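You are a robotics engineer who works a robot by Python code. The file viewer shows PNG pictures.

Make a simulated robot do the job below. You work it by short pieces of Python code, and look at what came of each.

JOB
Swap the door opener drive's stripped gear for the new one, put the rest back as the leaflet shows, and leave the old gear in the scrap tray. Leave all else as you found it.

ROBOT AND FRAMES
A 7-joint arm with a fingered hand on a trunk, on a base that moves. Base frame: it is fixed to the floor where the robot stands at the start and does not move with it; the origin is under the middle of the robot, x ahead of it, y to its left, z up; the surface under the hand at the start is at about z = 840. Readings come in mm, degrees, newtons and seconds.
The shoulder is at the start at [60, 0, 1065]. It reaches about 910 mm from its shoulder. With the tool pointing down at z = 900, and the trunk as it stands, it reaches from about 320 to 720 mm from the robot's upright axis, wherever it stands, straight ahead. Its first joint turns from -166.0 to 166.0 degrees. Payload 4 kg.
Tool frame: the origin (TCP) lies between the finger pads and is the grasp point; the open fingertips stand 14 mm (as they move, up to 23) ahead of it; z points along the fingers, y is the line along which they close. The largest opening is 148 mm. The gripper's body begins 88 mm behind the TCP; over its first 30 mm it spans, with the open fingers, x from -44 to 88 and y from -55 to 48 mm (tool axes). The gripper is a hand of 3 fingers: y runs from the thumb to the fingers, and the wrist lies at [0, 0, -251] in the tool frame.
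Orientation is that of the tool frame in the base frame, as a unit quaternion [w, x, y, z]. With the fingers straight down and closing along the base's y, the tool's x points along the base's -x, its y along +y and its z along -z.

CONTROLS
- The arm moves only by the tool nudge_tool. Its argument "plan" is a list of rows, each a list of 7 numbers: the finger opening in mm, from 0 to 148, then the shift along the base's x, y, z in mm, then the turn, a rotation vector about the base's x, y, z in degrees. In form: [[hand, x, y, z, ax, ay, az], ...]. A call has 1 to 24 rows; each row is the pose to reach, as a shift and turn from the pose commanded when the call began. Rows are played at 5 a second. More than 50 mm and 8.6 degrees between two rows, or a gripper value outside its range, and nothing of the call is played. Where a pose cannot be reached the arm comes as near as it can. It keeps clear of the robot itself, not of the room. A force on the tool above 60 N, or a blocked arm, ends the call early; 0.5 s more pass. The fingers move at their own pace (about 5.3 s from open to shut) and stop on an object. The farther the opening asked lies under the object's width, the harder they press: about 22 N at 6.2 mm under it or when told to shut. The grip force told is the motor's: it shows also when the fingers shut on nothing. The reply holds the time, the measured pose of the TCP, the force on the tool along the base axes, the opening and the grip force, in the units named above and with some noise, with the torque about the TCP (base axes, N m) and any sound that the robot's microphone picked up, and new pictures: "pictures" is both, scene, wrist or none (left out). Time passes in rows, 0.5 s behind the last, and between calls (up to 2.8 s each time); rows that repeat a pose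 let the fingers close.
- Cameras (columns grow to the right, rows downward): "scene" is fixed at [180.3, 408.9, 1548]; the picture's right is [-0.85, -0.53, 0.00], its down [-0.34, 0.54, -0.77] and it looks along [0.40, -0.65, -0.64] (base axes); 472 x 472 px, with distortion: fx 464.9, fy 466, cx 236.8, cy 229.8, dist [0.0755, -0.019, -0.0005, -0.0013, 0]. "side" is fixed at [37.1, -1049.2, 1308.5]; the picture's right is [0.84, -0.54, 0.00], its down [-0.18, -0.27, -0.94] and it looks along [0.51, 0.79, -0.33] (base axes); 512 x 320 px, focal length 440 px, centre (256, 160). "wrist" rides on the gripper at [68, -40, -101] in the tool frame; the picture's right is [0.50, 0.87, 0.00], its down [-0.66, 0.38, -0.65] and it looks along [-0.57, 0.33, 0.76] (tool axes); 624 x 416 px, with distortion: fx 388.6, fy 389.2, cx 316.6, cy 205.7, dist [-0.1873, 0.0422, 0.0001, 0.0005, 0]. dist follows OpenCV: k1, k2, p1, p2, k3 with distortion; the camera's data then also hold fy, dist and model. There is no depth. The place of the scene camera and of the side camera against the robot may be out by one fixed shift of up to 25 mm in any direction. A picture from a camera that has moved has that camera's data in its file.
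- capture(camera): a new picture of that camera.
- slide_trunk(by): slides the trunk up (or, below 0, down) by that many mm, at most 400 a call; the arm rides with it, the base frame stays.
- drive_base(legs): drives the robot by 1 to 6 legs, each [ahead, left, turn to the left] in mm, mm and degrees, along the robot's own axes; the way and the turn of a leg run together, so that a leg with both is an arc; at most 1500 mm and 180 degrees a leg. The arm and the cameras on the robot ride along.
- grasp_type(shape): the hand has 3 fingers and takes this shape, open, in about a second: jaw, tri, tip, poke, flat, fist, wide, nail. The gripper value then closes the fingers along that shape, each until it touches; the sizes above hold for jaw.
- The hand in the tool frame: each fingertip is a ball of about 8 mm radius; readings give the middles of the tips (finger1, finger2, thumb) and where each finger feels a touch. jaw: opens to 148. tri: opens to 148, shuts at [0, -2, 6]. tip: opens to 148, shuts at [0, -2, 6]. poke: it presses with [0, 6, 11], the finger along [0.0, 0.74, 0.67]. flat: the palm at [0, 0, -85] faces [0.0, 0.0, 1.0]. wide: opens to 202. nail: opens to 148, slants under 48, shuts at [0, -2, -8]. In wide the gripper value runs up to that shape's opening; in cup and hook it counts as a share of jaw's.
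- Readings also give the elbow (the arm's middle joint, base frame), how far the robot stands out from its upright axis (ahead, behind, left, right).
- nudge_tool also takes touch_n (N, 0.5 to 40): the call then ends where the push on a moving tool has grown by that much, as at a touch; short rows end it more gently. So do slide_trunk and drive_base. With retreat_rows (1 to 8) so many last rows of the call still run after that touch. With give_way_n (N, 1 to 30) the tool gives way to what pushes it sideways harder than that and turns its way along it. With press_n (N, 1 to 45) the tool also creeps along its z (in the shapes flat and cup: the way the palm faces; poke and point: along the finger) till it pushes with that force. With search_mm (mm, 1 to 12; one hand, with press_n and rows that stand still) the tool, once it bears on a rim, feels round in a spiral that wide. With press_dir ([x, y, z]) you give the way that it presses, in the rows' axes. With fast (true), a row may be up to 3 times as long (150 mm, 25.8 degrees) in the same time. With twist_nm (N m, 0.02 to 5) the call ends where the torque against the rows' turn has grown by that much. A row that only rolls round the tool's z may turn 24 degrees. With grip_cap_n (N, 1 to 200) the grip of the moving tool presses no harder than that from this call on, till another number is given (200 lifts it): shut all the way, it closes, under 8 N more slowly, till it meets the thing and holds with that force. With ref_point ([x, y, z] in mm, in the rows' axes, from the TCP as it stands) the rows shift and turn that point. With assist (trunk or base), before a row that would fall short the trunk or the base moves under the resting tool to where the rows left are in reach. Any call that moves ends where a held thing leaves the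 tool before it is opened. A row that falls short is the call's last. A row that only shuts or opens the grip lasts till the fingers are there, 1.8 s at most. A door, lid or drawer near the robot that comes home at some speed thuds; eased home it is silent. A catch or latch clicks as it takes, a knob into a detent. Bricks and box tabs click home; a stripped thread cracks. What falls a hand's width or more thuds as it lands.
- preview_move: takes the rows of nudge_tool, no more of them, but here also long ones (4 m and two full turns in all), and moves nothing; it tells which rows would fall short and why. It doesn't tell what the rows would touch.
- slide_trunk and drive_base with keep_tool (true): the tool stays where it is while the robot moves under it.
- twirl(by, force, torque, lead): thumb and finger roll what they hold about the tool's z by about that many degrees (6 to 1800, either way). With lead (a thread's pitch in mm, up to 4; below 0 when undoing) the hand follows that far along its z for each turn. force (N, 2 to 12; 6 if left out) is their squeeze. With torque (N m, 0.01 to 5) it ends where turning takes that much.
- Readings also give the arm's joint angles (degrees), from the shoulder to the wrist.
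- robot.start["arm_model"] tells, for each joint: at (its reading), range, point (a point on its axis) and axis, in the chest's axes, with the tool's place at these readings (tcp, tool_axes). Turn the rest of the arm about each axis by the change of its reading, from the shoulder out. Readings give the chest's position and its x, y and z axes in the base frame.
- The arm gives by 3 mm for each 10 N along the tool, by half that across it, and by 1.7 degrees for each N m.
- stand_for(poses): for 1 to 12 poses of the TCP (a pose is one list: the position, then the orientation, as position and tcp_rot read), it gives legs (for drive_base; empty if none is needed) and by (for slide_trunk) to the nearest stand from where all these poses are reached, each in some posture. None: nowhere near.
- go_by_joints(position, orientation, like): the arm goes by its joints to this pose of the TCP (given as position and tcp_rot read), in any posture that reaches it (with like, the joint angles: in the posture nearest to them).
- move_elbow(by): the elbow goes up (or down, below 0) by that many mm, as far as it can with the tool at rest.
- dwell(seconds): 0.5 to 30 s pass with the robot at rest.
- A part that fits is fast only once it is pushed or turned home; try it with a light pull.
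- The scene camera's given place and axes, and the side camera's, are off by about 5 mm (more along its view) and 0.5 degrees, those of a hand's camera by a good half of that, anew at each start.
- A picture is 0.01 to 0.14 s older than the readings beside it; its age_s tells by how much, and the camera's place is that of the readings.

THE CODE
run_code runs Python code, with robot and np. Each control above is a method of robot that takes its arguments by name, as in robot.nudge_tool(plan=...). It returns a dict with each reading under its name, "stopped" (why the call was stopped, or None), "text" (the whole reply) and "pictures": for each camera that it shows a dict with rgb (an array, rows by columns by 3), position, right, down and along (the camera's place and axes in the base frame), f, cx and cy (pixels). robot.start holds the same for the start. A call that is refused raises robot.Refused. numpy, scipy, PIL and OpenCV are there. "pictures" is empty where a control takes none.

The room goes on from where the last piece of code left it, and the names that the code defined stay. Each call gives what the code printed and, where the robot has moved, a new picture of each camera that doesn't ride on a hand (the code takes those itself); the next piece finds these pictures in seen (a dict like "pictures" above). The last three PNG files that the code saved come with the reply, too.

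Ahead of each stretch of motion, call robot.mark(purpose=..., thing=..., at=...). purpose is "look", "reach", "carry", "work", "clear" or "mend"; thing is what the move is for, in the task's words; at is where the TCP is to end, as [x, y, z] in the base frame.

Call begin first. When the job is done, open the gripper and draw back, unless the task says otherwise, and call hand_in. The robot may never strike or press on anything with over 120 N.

Request:
begin()

```text
The code runs in /workdir/runs/start0.
t: 0.0
position: [342.2, -199.3, 1110.4]
tcp_rot: [0.0, -0.001, 1.0, 0.0]
wrist_force: [-0.5, -1.4, -0.8]
moment: [0.05, -0.01, -0.01]
opening: 147.9
finger_force: 0.0
shape: jaw
fingertips: [[70.7, 40.6, 6.0], [-71.3, 40.9, 5.5], [0.2, -81.8, 6.4]]
joint angles: [-9.3, -3.3, -42.7, 106.3, -2.3, 76.2, -122.8]
elbow: [73.7, -21.4, 1403.3]
trunk travel left (down, up): [-500.0, 90.0]
robot x, y, heading: [2.0, -1.8, 0.2]
stands out: [424.0, 285.0, 301.0, 290.0]
chest position: [0.3, -0.9, 1065.0]
chest axes: [[1.0, 0.0, 0.0], [0.0, 1.0, 0.0], [0.0, 0.0, 1.0]]
at 0 s; pictures: scene, side
```

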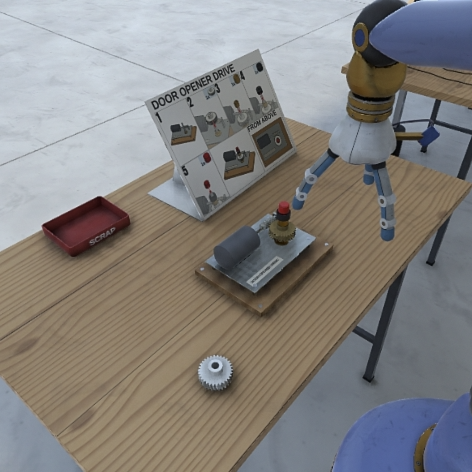

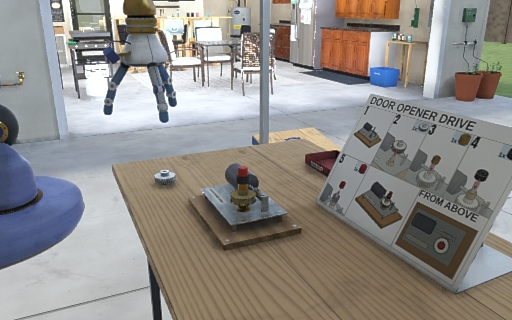

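```python
from PIL import Image
import cv2
print(robot.start.keys())
print({k:v for k,v in robot.start.items() if k not in ('pictures',)})
P={}
for c in ['scene','side','wrist']:
    r=robot.capture(camera=c)
    P[c]=r['pictures'][c]
    print(c,{k:v for k,v in P[c].items() if k!='rgb'})
def crop(p,box,s,name):
    im=Image.fromarray(p['rgb'] if isinstance(p,dict) else p).crop(box)
    im=im.resize((int(im.width*s),int(im.height*s)),Image.BICUBIC); im.save(name)
crop(P['scene'],(135,40,315,230),5,'a.png')
crop(P['side'],(310,85,512,300),5,'b.png')
crop(P['wrist'],(0,0,624,416),2,'c.png')
```

```text
dict_keys(['stopped', 'text', 't', 'position', 'tcp_rot', 'wrist_force', 'moment', 'opening', 'finger_force', 'shape', 'fingertips', 'joint angles', 'elbow', 'trunk travel left (down, up)', 'robot x, y, heading', 'stands out', 'chest position', 'chest axes', 'pictures', 'arm_model'])
{'stopped': None, 'text': 't: 0.0\nposition: [342.2, -199.3, 1110.4]\ntcp_rot: [0.0, -0.001, 1.0, 0.0]\nwrist_force: [-0.5, -1.4, -0.8]\nmoment: [0.05, -0.01, -0.01]\nopening: 147.9\nfinger_force: 0.0\nshape: jaw\nfingertips: [[70.7, 40.6, 6.0], [-71.3, 40.9, 5.5], [0.2, -81.8, 6.4]]\njoint angles: [-9.3, -3.3, -42.7, 106.3, -2.3, 76.2, -122.8]\nelbow: [73.7, -21.4, 1403.3]\ntrunk travel left (down, up): [-500.0, 90.0]\nrobot x, y, heading: [2.0, -1.8, 0.2]\nstands out: [424.0, 285.0, 301.0, 290.0]\nchest position: [0.3, -0.9, 1065.0]\nchest axes: [[1.0, 0.0, 0.0], [0.0, 1.0, 0.0], [0.0, 0.0, 1.0]]', 't': 0.0, 'position': [342.2, -199.3, 1110.4], 'tcp_rot': [0.0, -0.001, 1.0, 0.0], 'wrist_force': [-0.5, -1.4, -0.8], 'moment': [0.05, -0.01, -0.01], 'opening': 147.9, 'finger_force': 0.0, 'shape': 'jaw', 'fingertips': [[70.7, 40.6, 6.0], [-71.3, 40.9, 5.5], [0.2, -81.8, 6.4]], 'joint angles': [-9.3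, -3.3, -42.7, 106.3, -2.3, 76.2, -122.8], 'elbow': [73.7, -21.4, 1403.3], 'trunk travel left (down, up)': [-500.0, 90.0], 'robot x, y, heading': [2.0, -1.8, 0.2], 'stands out': [424.0, 285.0, 301.0, 290.0], 'chest position': [0.3, -0.9, 1065.0], 'chest axes': [[1.0, 0.0, 0.0], [0.0, 1.0, 0.0], [0.0, 0.0, 1.0]], 'arm_model': {'at': [-9.29, -3.32, -42.7, 106.27, -2.35, 76.16, -122.81], 'range': [[-164.0, 164.0], [-84.0, 118.0], [-147.0, 147.0], [2.0, 147.0], [-164.0, 164.0], [-115.0, 115.0], [-172.0, 172.0]], 'point': [[60.0, 0.0, -161.7], [60.0, 0.0, 0.2], [54.2, -1.0, 101.0], [71.2, -23.3, 337.8], [162.2, -83.7, 348.5], [341.6, -199.4, 296.0], [341.6, -199.4, 226.0]], 'axis': [[0.0, 0.0, -1.0], [-0.1614, 0.9869, 0.0], [-0.0572, -0.0094, 0.9983], [0.5495, 0.8346, 0.0393], [0.8162, -0.5261, -0.2388], [0.5417, 0.8406, -0.0004], [0.0001, -0.0005, -1.0]], 'slides': [False, False, False, False, False, False, False], 'tcp': [341.7, -199.5, 45.3], 'tool_axes': [[-1.0, -0.0002, -0.0001], [-0.0002, 1.0, -0.0005], [0.0001, -0.0005, -1.0]]}}
scene {'position': array([ 180.3,  408.9, 1548. ]), 'right': array([-0.851 , -0.5251,  0.    ]), 'down': array([-0.3357,  0.544 , -0.769 ]), 'along': array([ 0.4038, -0.6544, -0.6392]), 'f': 464.9, 'cx': 236.8, 'cy': 229.8, 'fy': 466.0, 'dist': array([ 0.0755, -0.019 , -0.0005, -0.0013,  0.    ]), 'model': 'radial', 'age_s': 0.108}
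side {'position': array([   37.1, -1049.2,  1308.5]), 'right': array([ 0.8386, -0.5447,  0.    ]), 'down': array([-0.1783, -0.2745, -0.9449]), 'along': array([ 0.5147,  0.7924, -0.3273]), 'f': 439.6, 'cx': 256.0, 'cy': 160.0, 'age_s': 0.067}
wrist {'position': array([ 273.1, -241.3, 1210.9]), 'right': array([-0.5006,  0.8657, -0.0012]), 'down': array([0.6548, 0.3796, 0.6536]), 'along': array([ 0.5663,  0.3264, -0.7568]), 'f': 388.6, 'cx': 316.6, 'cy': 205.7, 'fy': 389.2, 'dist': array([-1.873e-01,  4.220e-02,  1.000e-04,  5.000e-04,  0.000e+00]), 'model': 'radial', 'age_s': 0.05}
at 0 s; pictures: a.png, b.png, c.png
```

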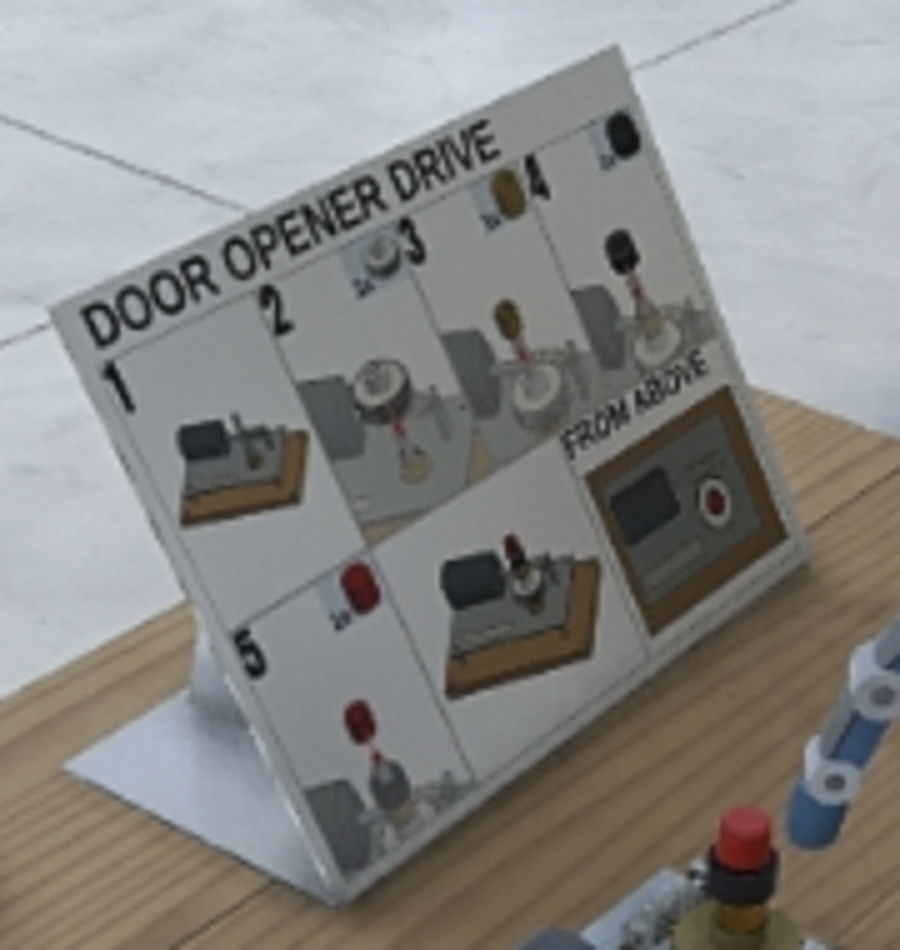

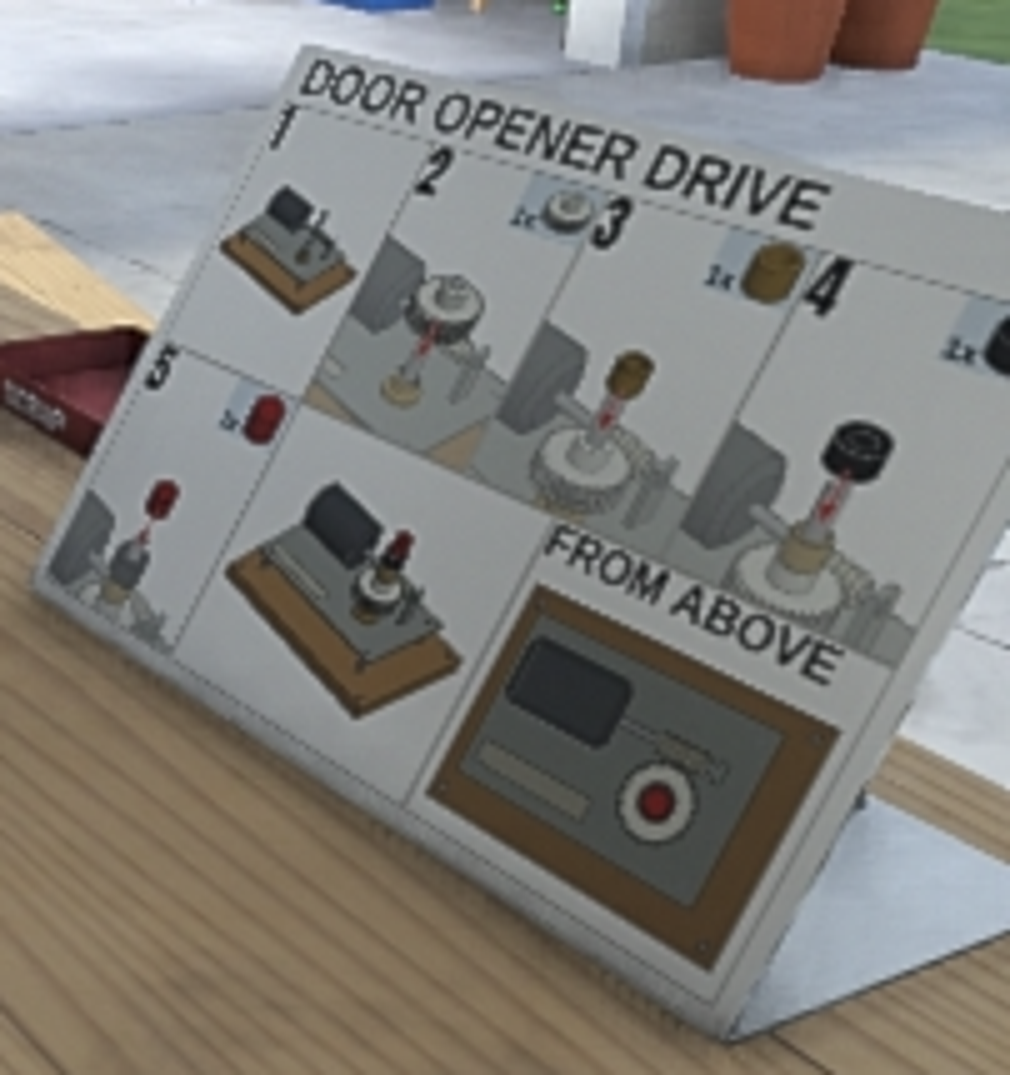

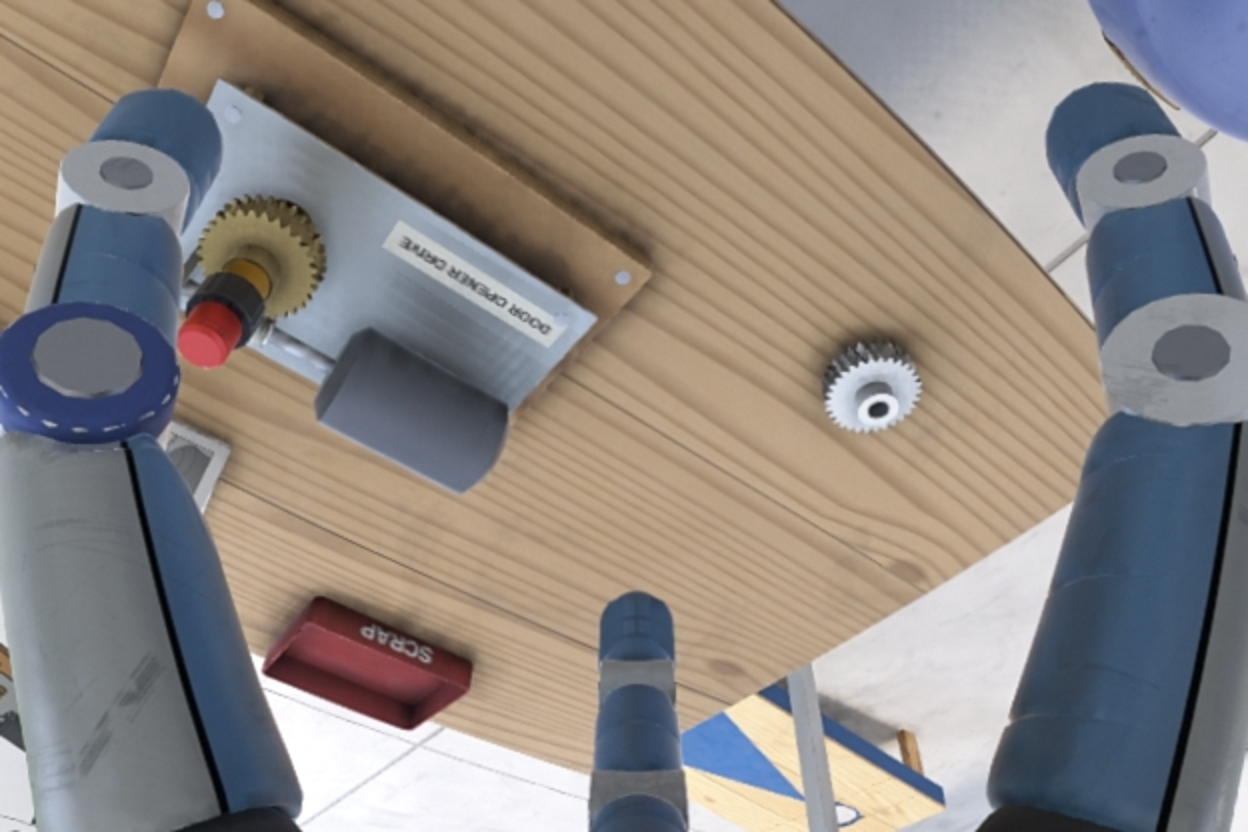

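```python
def avg(c,n=6):
    ps=[robot.capture(camera=c)['pictures'][c] for _ in range(n)]
    p=dict(ps[-1]); p['rgb']=np.mean([q['rgb'].astype(float) for q in ps],0).round().astype(np.uint8)
    for k in ['position','right','down','along']:
        p[k]=np.mean([q[k] for q in ps],0)
    return p
for c in P: P[c]=avg(c)
def crop(p,box,s,name,grid=0):
    im=Image.fromarray(p['rgb'] if isinstance(p,dict) else p).crop(box)
    im=im.resize((int(im.width*s),int(im.height*s)),Image.LANCZOS)
    if name: im.save(name)
    return im
crop(P['scene'],(240,185,320,265),12,'a.png')
crop(P['side'],(210,150,290,230),12,'b.png')
crop(P['wrist'],(75,85,185,195),9,'c.png')
```

```text
at 0 s; pictures: a.png, b.png, c.png
```

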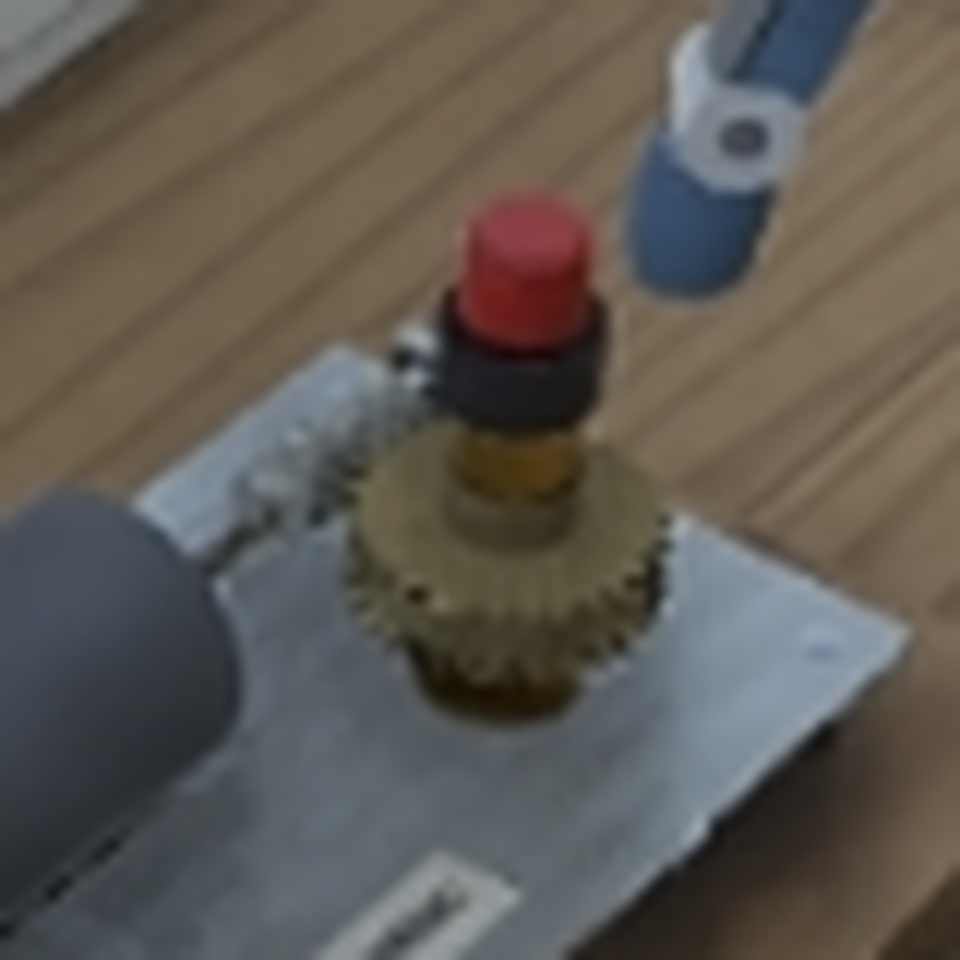

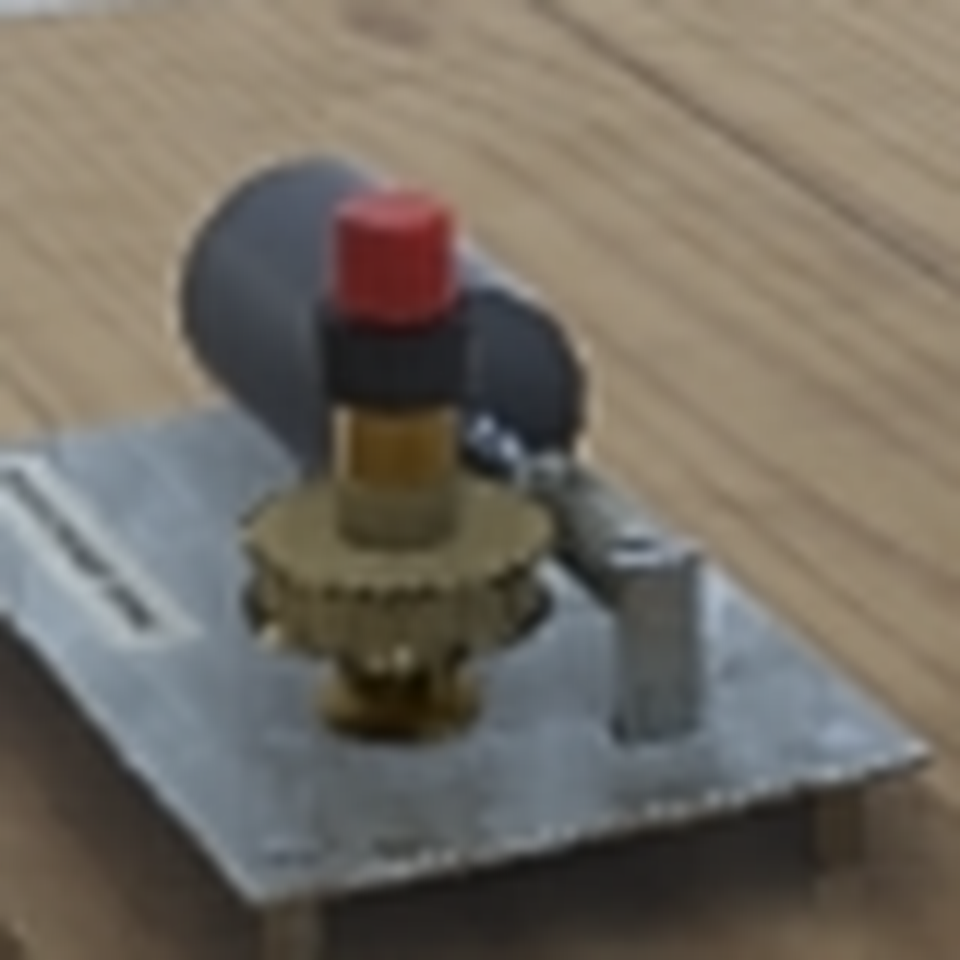

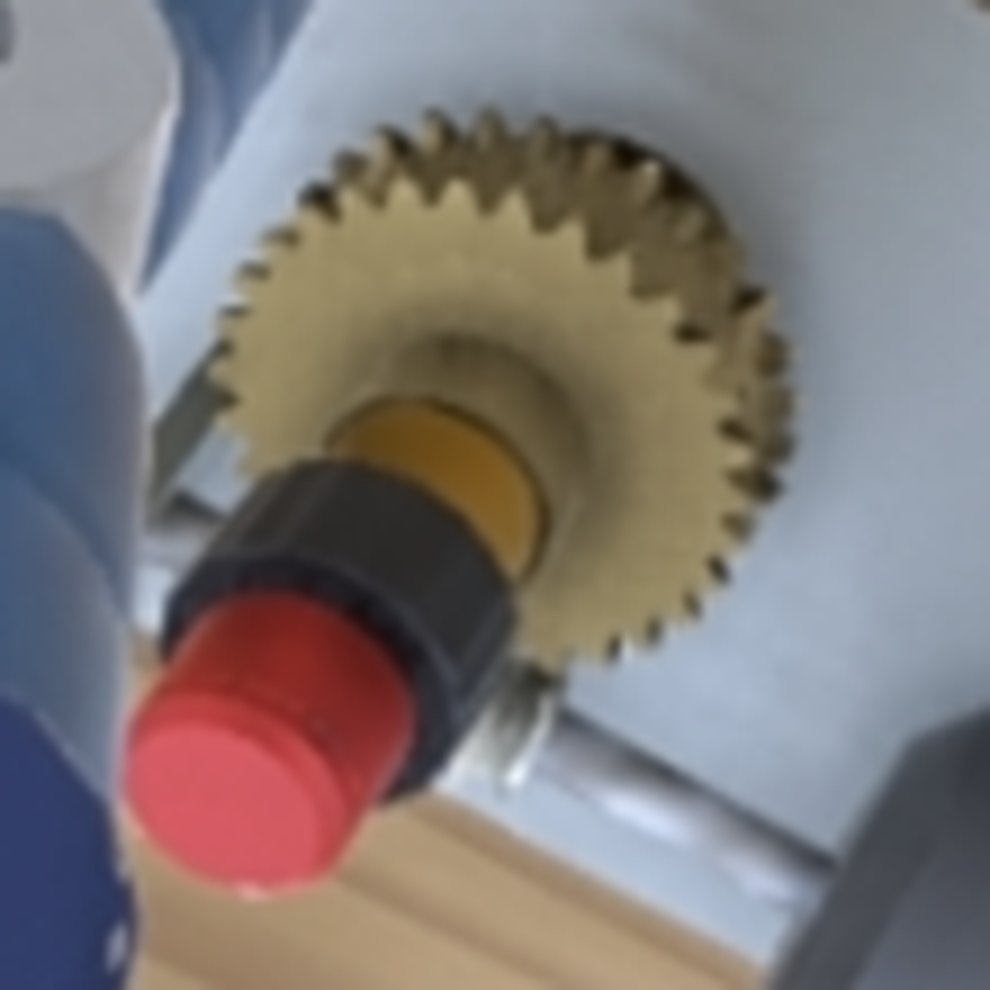

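```python
from scipy.optimize import least_squares
from scipy.spatial.transform import Rotation as Rot
def K(p): return np.array([[p['f'],0,p['cx']],[0,p.get('fy',p['f']),p['cy']],[0,0,1.]])
def D(p): return np.array(p.get('dist',np.zeros(5)),float)
def Rc(p):
    M=np.array([p['right'],p['down'],p['along']],float)
    u,s,vt=np.linalg.svd(M); return u@vt
def ray(p,uv):
    x=cv2.undistortPointsIter(np.array([[uv]],float),K(p),D(p),None,None,(3,100,1e-9))[0,0]
    d=Rc(p).T@np.array([x[0],x[1],1]); return np.array(p['position'],float),d/np.linalg.norm(d)
def proj(p,X):
    X=np.atleast_2d(np.array(X,float)); Y=(X-p['position'])@Rc(p).T
    return cv2.projectPoints(Y,np.zeros(3),np.zeros(3),K(p),D(p))[0][:,0]
def onz(p,uv,z):
    o,d=ray(p,uv); return o+d*(z-o[2])/d[2]
def tri(obs):
    A=np.zeros((3,3));b=np.zeros(3)
    for p,uv in obs:
        o,d=ray(p,uv); M=np.eye(3)-np.outer(d,d); A+=M;b+=M@o
    X=np.linalg.solve(A,b)
    return X.round(1),[ (proj(p,X)[0]-uv).round(1) for p,uv in obs]
np.set_printoptions(suppress=True,precision=2,linewidth=150)
sc,sd,w0=P['scene'],P['side'],P['wrist']
print(tri([(sc,(283.7,203.8)),(sd,(242.4,167.0)),(w0,(99.8,173.4))]))
print(tri([(sc,(283.7,203.8)),(sd,(242.4,167.0))]))
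crop(sc,(180,190,350,410),5,'a.png')
crop(sd,(140,140,340,260),6,'b.png')
crop(w0,(400,160,480,230),12,'c.png')
```

```text
(array([ 496.4, -295.9,  984.9]), [array([ 2.7, -1.8]), array([1.8, 1. ]), array([8.9, 3.2])])
(array([ 497.6, -287.2,  984.7]), [array([0.2, 0.3]), array([ 0.2, -0.2])])
at 0 s; pictures: a.png, b.png, c.png
```

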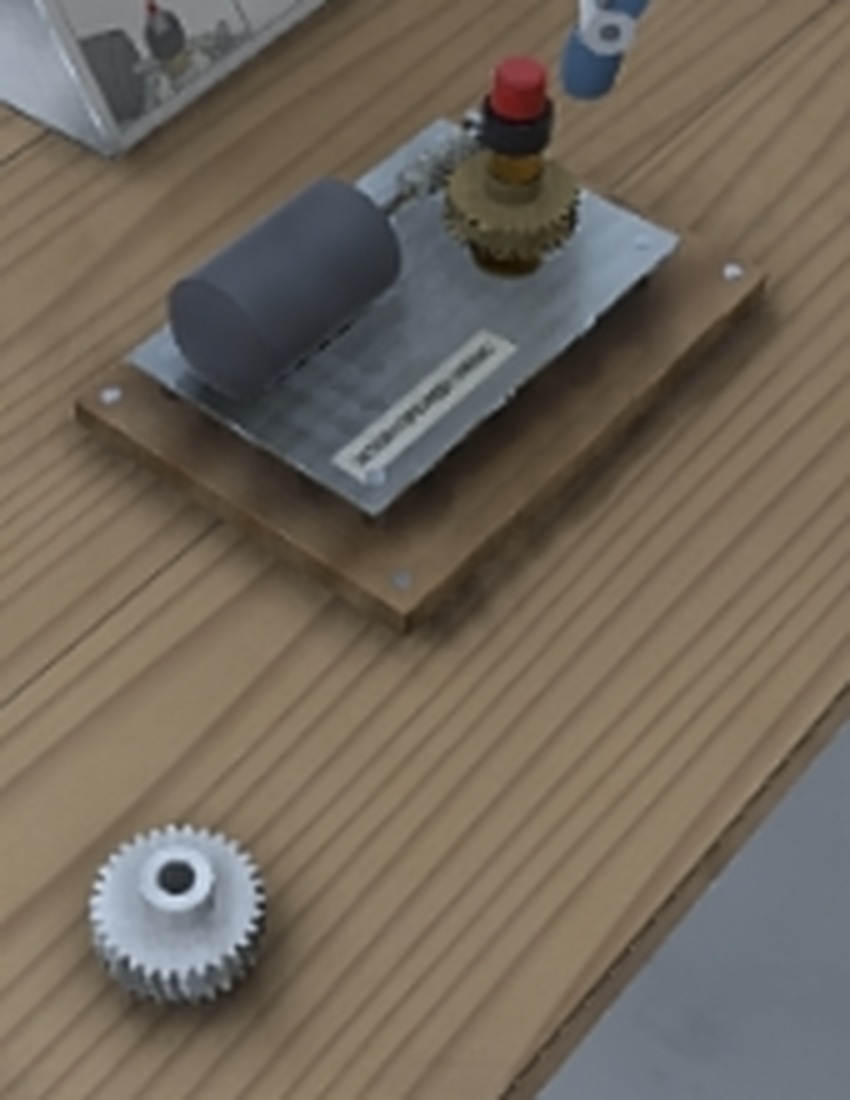

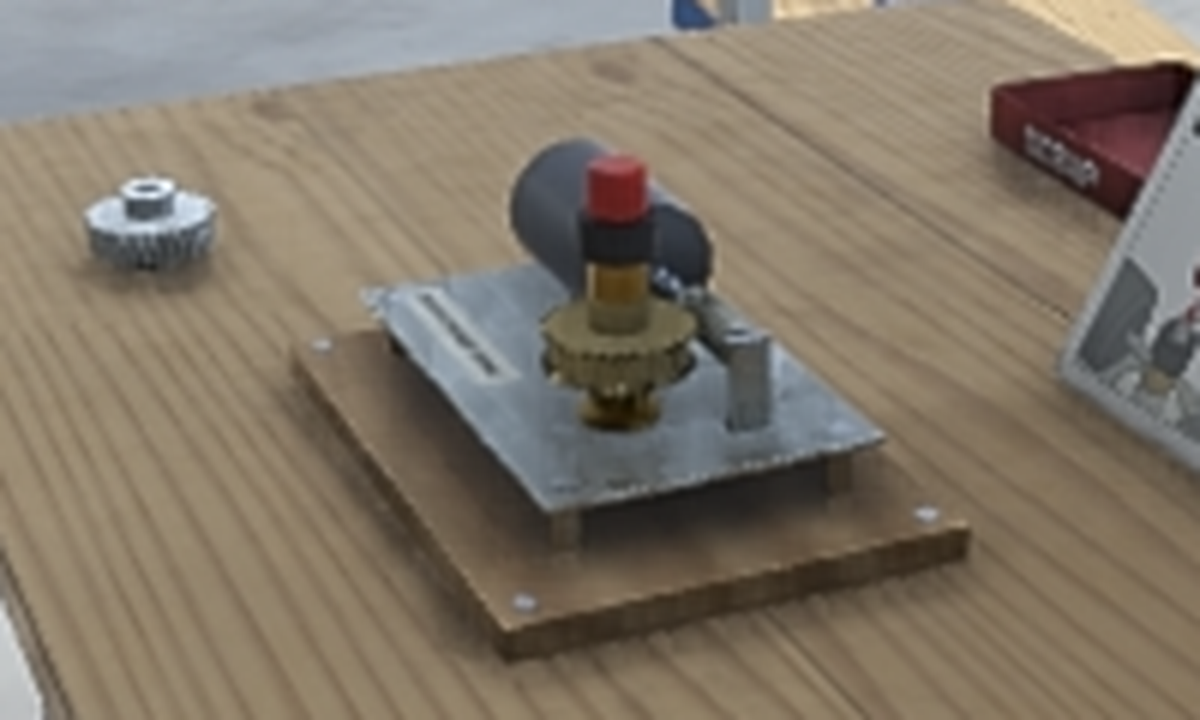

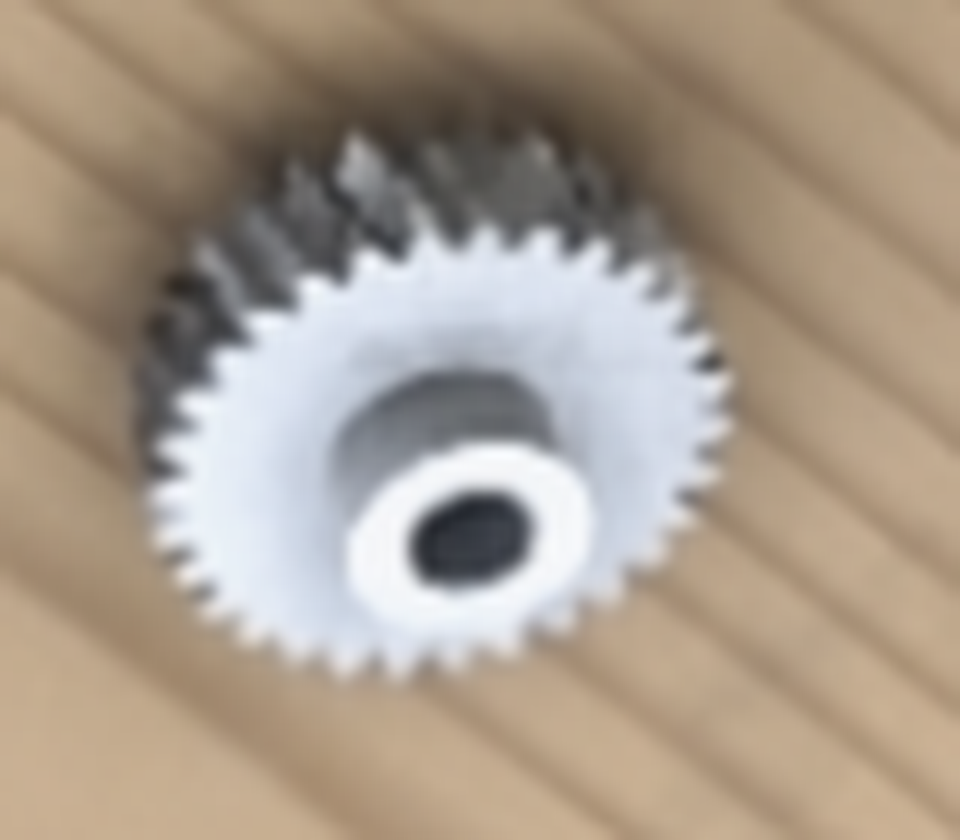

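```python
from PIL import ImageDraw
def q2R(q): return Rot.from_quat([q[1],q[2],q[3],q[0]]).as_matrix()
def tips(r):
    return np.array(r['position'])+np.array(r['fingertips'])@q2R(r['tcp_rot']).T
T0=tips(robot.start); print(T0)
def show(p,box,s,name,pts=None,circ=None):
    im=crop(p,box,s,None); d=ImageDraw.Draw(im)
    f=lambda uv:(np.array(uv)+0.5-box[:2])*s
    if pts is not None:
        for uv in proj(p,pts):
            x,y=f(uv); d.line([x-6,y,x+6,y],fill=(0,255,0)); d.line([x,y-6,x,y+6],fill=(0,255,0))
    for c in circ or []:
        a=np.linspace(0,2*np.pi,49); X=np.c_[c[0]+c[3]*np.cos(a),c[1]+c[3]*np.sin(a),0*a+c[2]]
        d.line([tuple(f(uv)) for uv in proj(p,X)],fill=(0,255,0))
    if name: im.save(name)
    return im
show(sc,(280,140,410,250),8,'a.png',T0)
show(sd,(90,60,190,135),10,'b.png',T0)
show(w0,(0,0,624,416),2,'c.png',T0)
```

```text
[[ 271.42 -158.84 1104.4 ]
 [ 413.42 -158.26 1104.9 ]
 [ 342.16 -281.1  1104.  ]]
at 0 s; pictures: a.png, b.png, c.png
```

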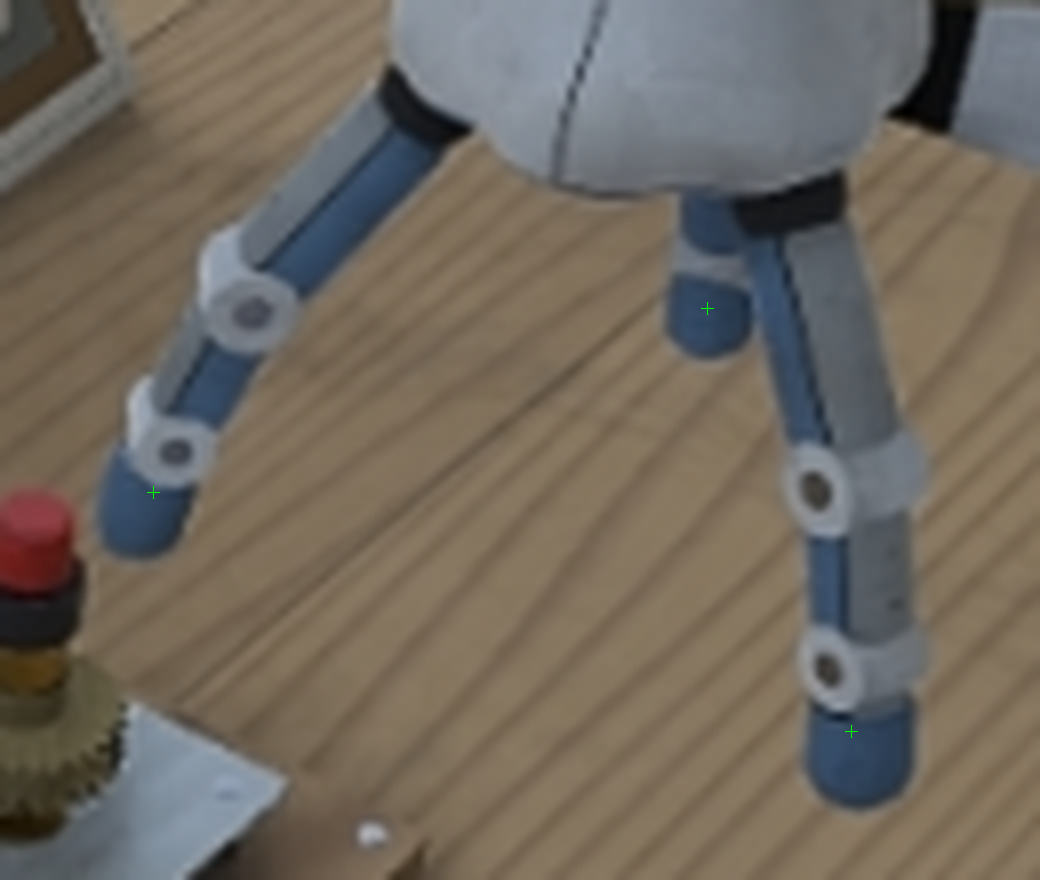

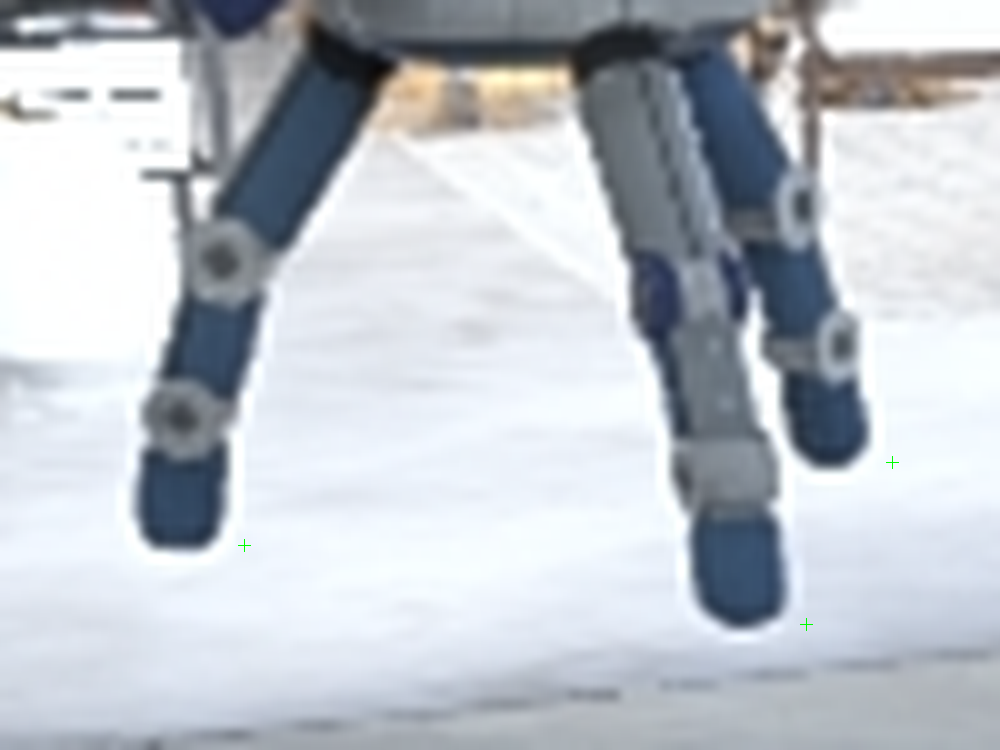

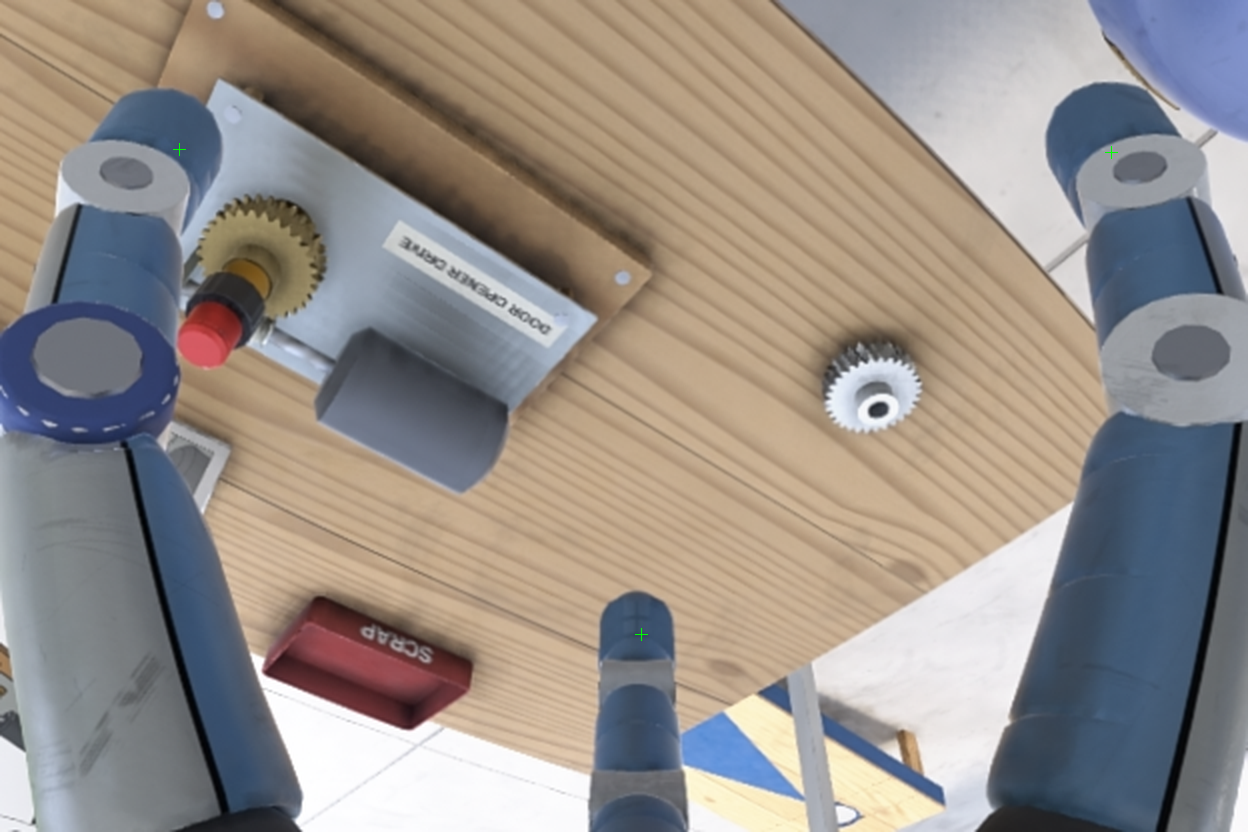

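```python
def px(o,s,x,y): return (o[0]+x/s-0.5,o[1]+y/s-0.5)
a=lambda x,y:px((180,190),5,x,y); b=lambda x,y:px((140,140),6,x,y); c=lambda x,y:px((0,0),2,x,y)
OBS={'A':dict(sc=a(733,271),sd=b(524,602),w0=c(215,9)),
'B':dict(sc=a(402,579),sd=b(322,346),w0=c(622,277)),
'C':dict(sc=a(111,396)),'Dd':dict(sd=b(926,513)),
'a':dict(sc=a(681,240),sd=b(546,511),w0=c(219,79)),
'b':dict(sc=a(375,514),sd=b(360,292),w0=c(597,318)),
'd':dict(sc=a(441,119),sd=b(886,437)),
'c':dict(sc=a(128,359)),
'new':dict(sc=a(176,878),sd=b(148,187),w0=px((400,160),12,470,539)),
'cap':dict(sc=(283.7,203.8),sd=(242.4,167.0),w0=(99.8,173.4))}
TIP={'sc':[px((280,140),8,*v) for v in [(860,755),(143,515),(709,318)]],
'sd':[px((90,60),10,*v) for v in [(180,510),(828,428),(742,583)]],
'w0':[c(1108,142),c(637,627),c(163,148)]}
def adj(p,dt,dr):
    q=dict(p); R=Rot.from_rotvec(np.radians(dr)).as_matrix()
    q['position']=p['position']+dt
    for k in['right','down','along']: q[k]=R@p[k]
    return q
names=list(OBS)
def cams(x): return dict(sc=adj(sc,x[0:3]+x[3:6],x[6:9]),sd=adj(sd,x[0:3]+x[9:12],x[12:15]),w0=adj(w0,x[15:18],x[18:21]))
def res(x):
    C=cams(x); X=dict(zip(names,x[21:].reshape(-1,3))); r=[x[0:3]/14,x[3:6]/3.5,x[6:9]/.35,x[9:12]/3.5,x[12:15]/.35,x[15:18]/2,x[18:21]/.2]
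    for n in names:
        for k,uv in OBS[n].items(): r.append((proj(C[k],X[n])[0]-uv)/0.5)
    for k in TIP: r.append((proj(C[k],T0)-TIP[k]).ravel()/(4 if k=='w0' else 0.8))
    r.append([(X[n][2]-X['A'][2])/.2 for n in['B','C','Dd']]); r.append([(X[n][2]-X['a'][2])/.2 for n in 'bcd'])
    return np.concatenate(r)
x0=np.r_[np.zeros(21),np.concatenate([onz({'sc':sc,'sd':sd}[list(OBS[n])[0]],list(OBS[n].values())[0],880) for n in names])]
s=least_squares(res,x0); print(s.cost,s.x[:21].reshape(-1,3))
cov=np.linalg.inv(s.jac.T@s.jac); sg=np.sqrt(np.diag(cov))
for n,X,e in zip(names,s.x[21:].reshape(-1,3),sg[21:].reshape(-1,3)): print(n,X,e)
C=cams(s.x); cal=s.x[:21].copy()
```

```text
5.852280334365409 [[  2.53 -16.03  -5.82]
 [ -0.52  -1.    -1.33]
 [  0.06  -0.11   0.21]
 [  0.68  -0.     0.96]
 [ -0.04   0.06  -0.26]
 [ -0.04   1.68   0.13]
 [  0.21  -0.01  -0.14]]
A [ 424.98 -370.18  855.88] [1.13 1.26 1.51]
B [ 460.98 -138.16  855.87] [1.2  1.15 1.51]
C [ 614.29 -160.59  855.88] [2.23 1.98 1.52]
Dd [ 579.04 -393.69  855.88] [2.72 2.72 1.52]
a [ 444.91 -352.41  878.15] [1.12 1.19 1.46]
b [ 476.85 -143.7   878.14] [1.19 1.11 1.46]
d [ 575.6  -373.09  878.16] [1.79 1.68 1.47]
c [ 606.79 -164.    878.15] [2.12 1.91 1.47]
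new [452.97  28.21 875.37] [1.29 1.57 1.62]
cap [ 504.31 -303.29  977.3 ] [1.21 1.01 1.28]
at 0 s; pictures: none, as the robot has not moved
```

```python
S=np.array([504.3,-303.3])
circ=[(*S,977.3,10),(*S,975,11.5),(*S,957,11.5),(*S,957,15),(*S,939,15),(*S,923,12),(*S,912,12),(*S,912,32),(*S,896,32),(*S,878,16)]
show(C['sc'],(240,185,320,265),12,'a.png',None,circ)
show(C['sd'],(210,150,290,230),12,'b.png',None,circ)
show(C['w0'],(75,85,185,195),9,'c.png',None,circ)
```

```text
at 0 s; pictures: a.png, b.png, c.png
```

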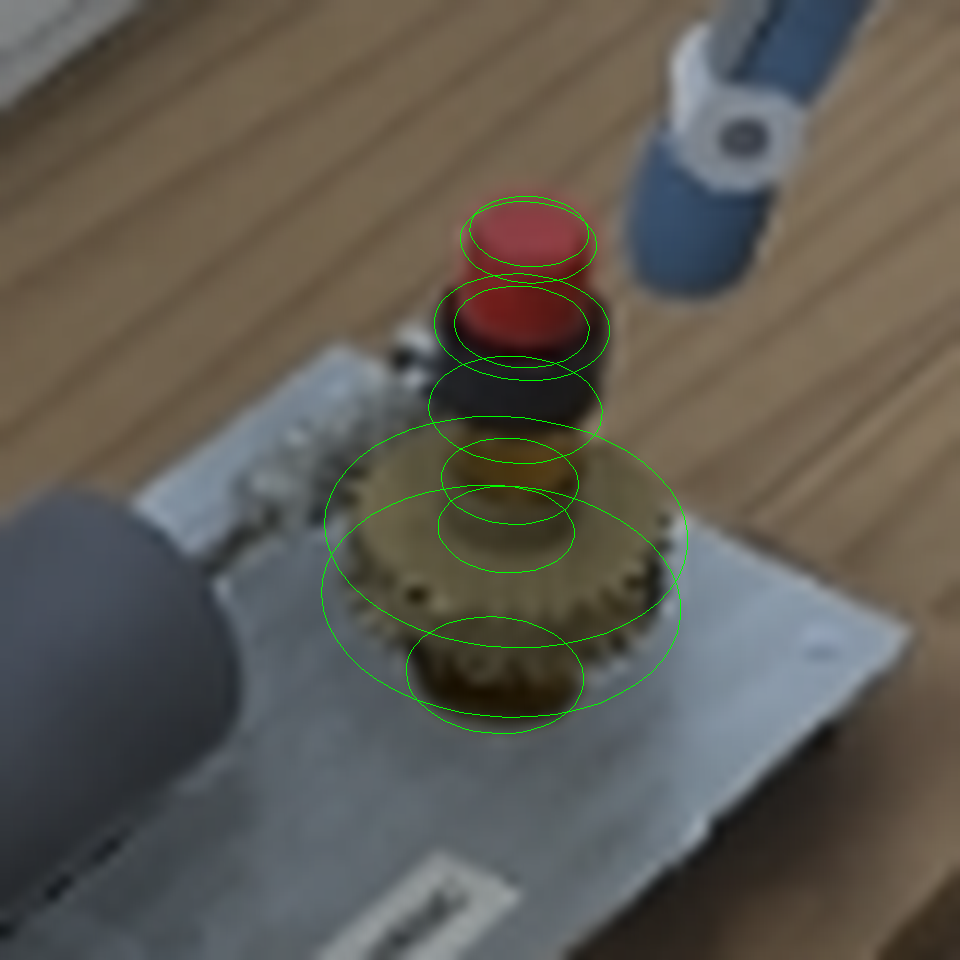

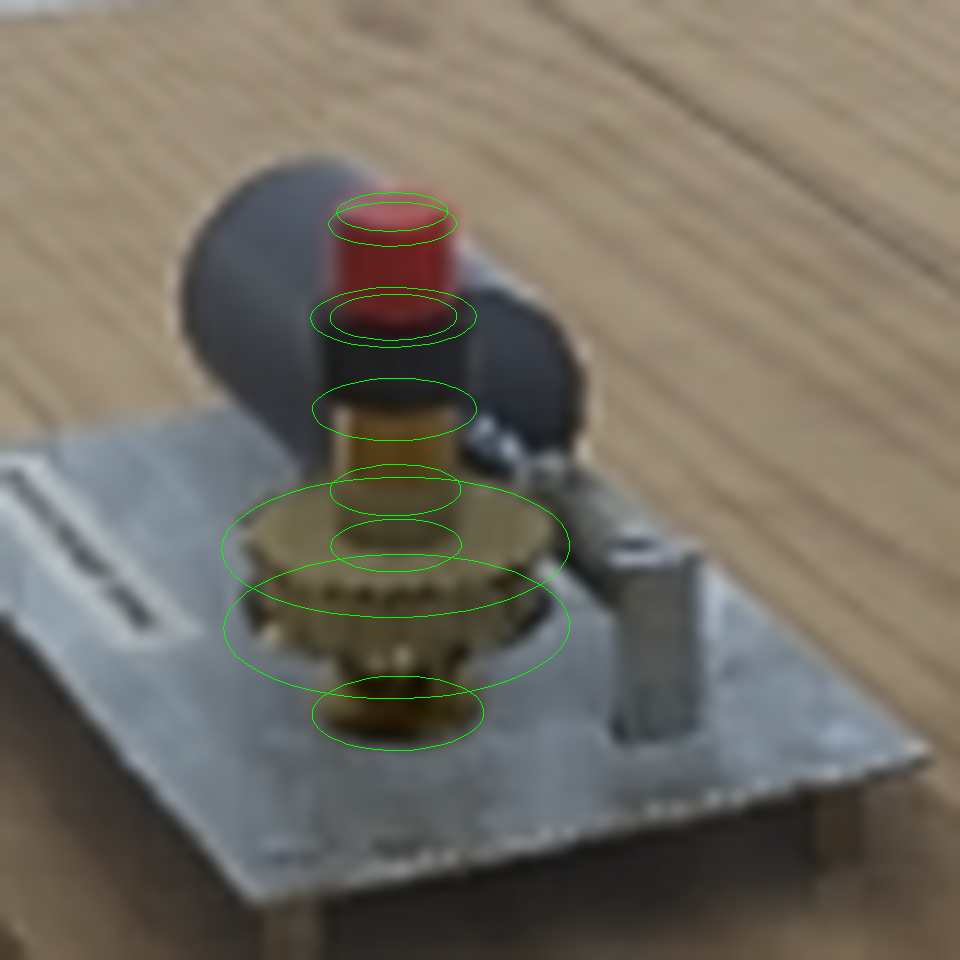

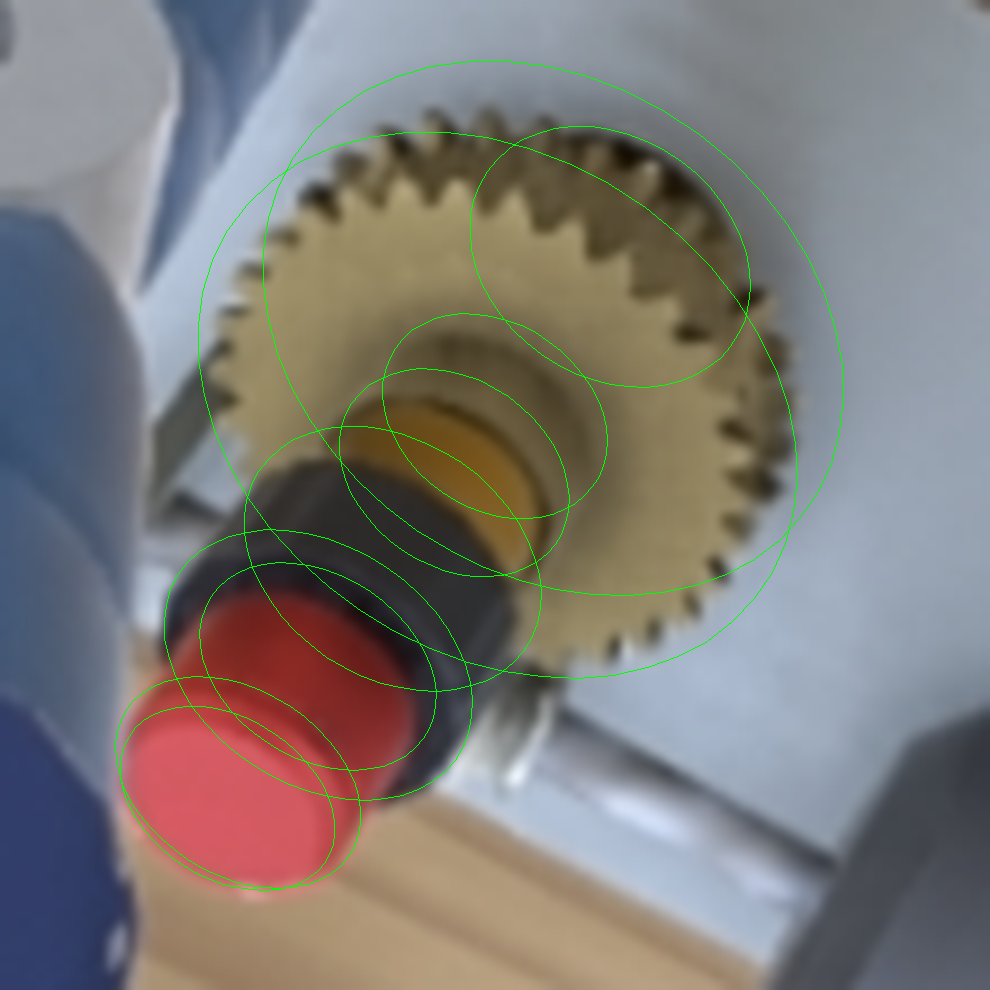

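```python
S=np.array([504.6,-303.3])
circ=[(*S,978,9.5),(*S,976,11),(*S,960.5,11),(*S,960,14),(*S,945,14),(*S,927,11),(*S,915,11),(*S,915,28.5),(*S,901,28.5),(*S,878,15)]
G=np.array([453,28.2])
gc=[(*G,875.4,11),(*G,875.4,5.3),(*G,863.4,11),(*G,863.4,28.5),(*G,849,28.5),(*G,840,11)]
def hcat(ims,name):
    W=sum(i.width for i in ims);H=max(i.height for i in ims);o=Image.new('RGB',(W,H));x=0
    for i in ims:o.paste(i,(x,0));x+=i.width
    o.save(name)
hcat([show(C['sd'],(220,155,270,220),12,None,None,circ),show(C['w0'],(80,90,170,190),8,None,None,circ)],'a.png')
hcat([show(C['sd'],(148,162,182,192),14,None,None,gc),show(C['sc'],(192,348,240,398),10,None,None,gc),show(C['w0'],(405,162,467,224),8,None,None,gc)],'b.png')
hcat([crop(sd,(365,110,440,190),10,None),crop(sd,(430,135,512,225),9,None)],'c.png')
```

```text
at 0 s; pictures: a.png, b.png, c.png
```

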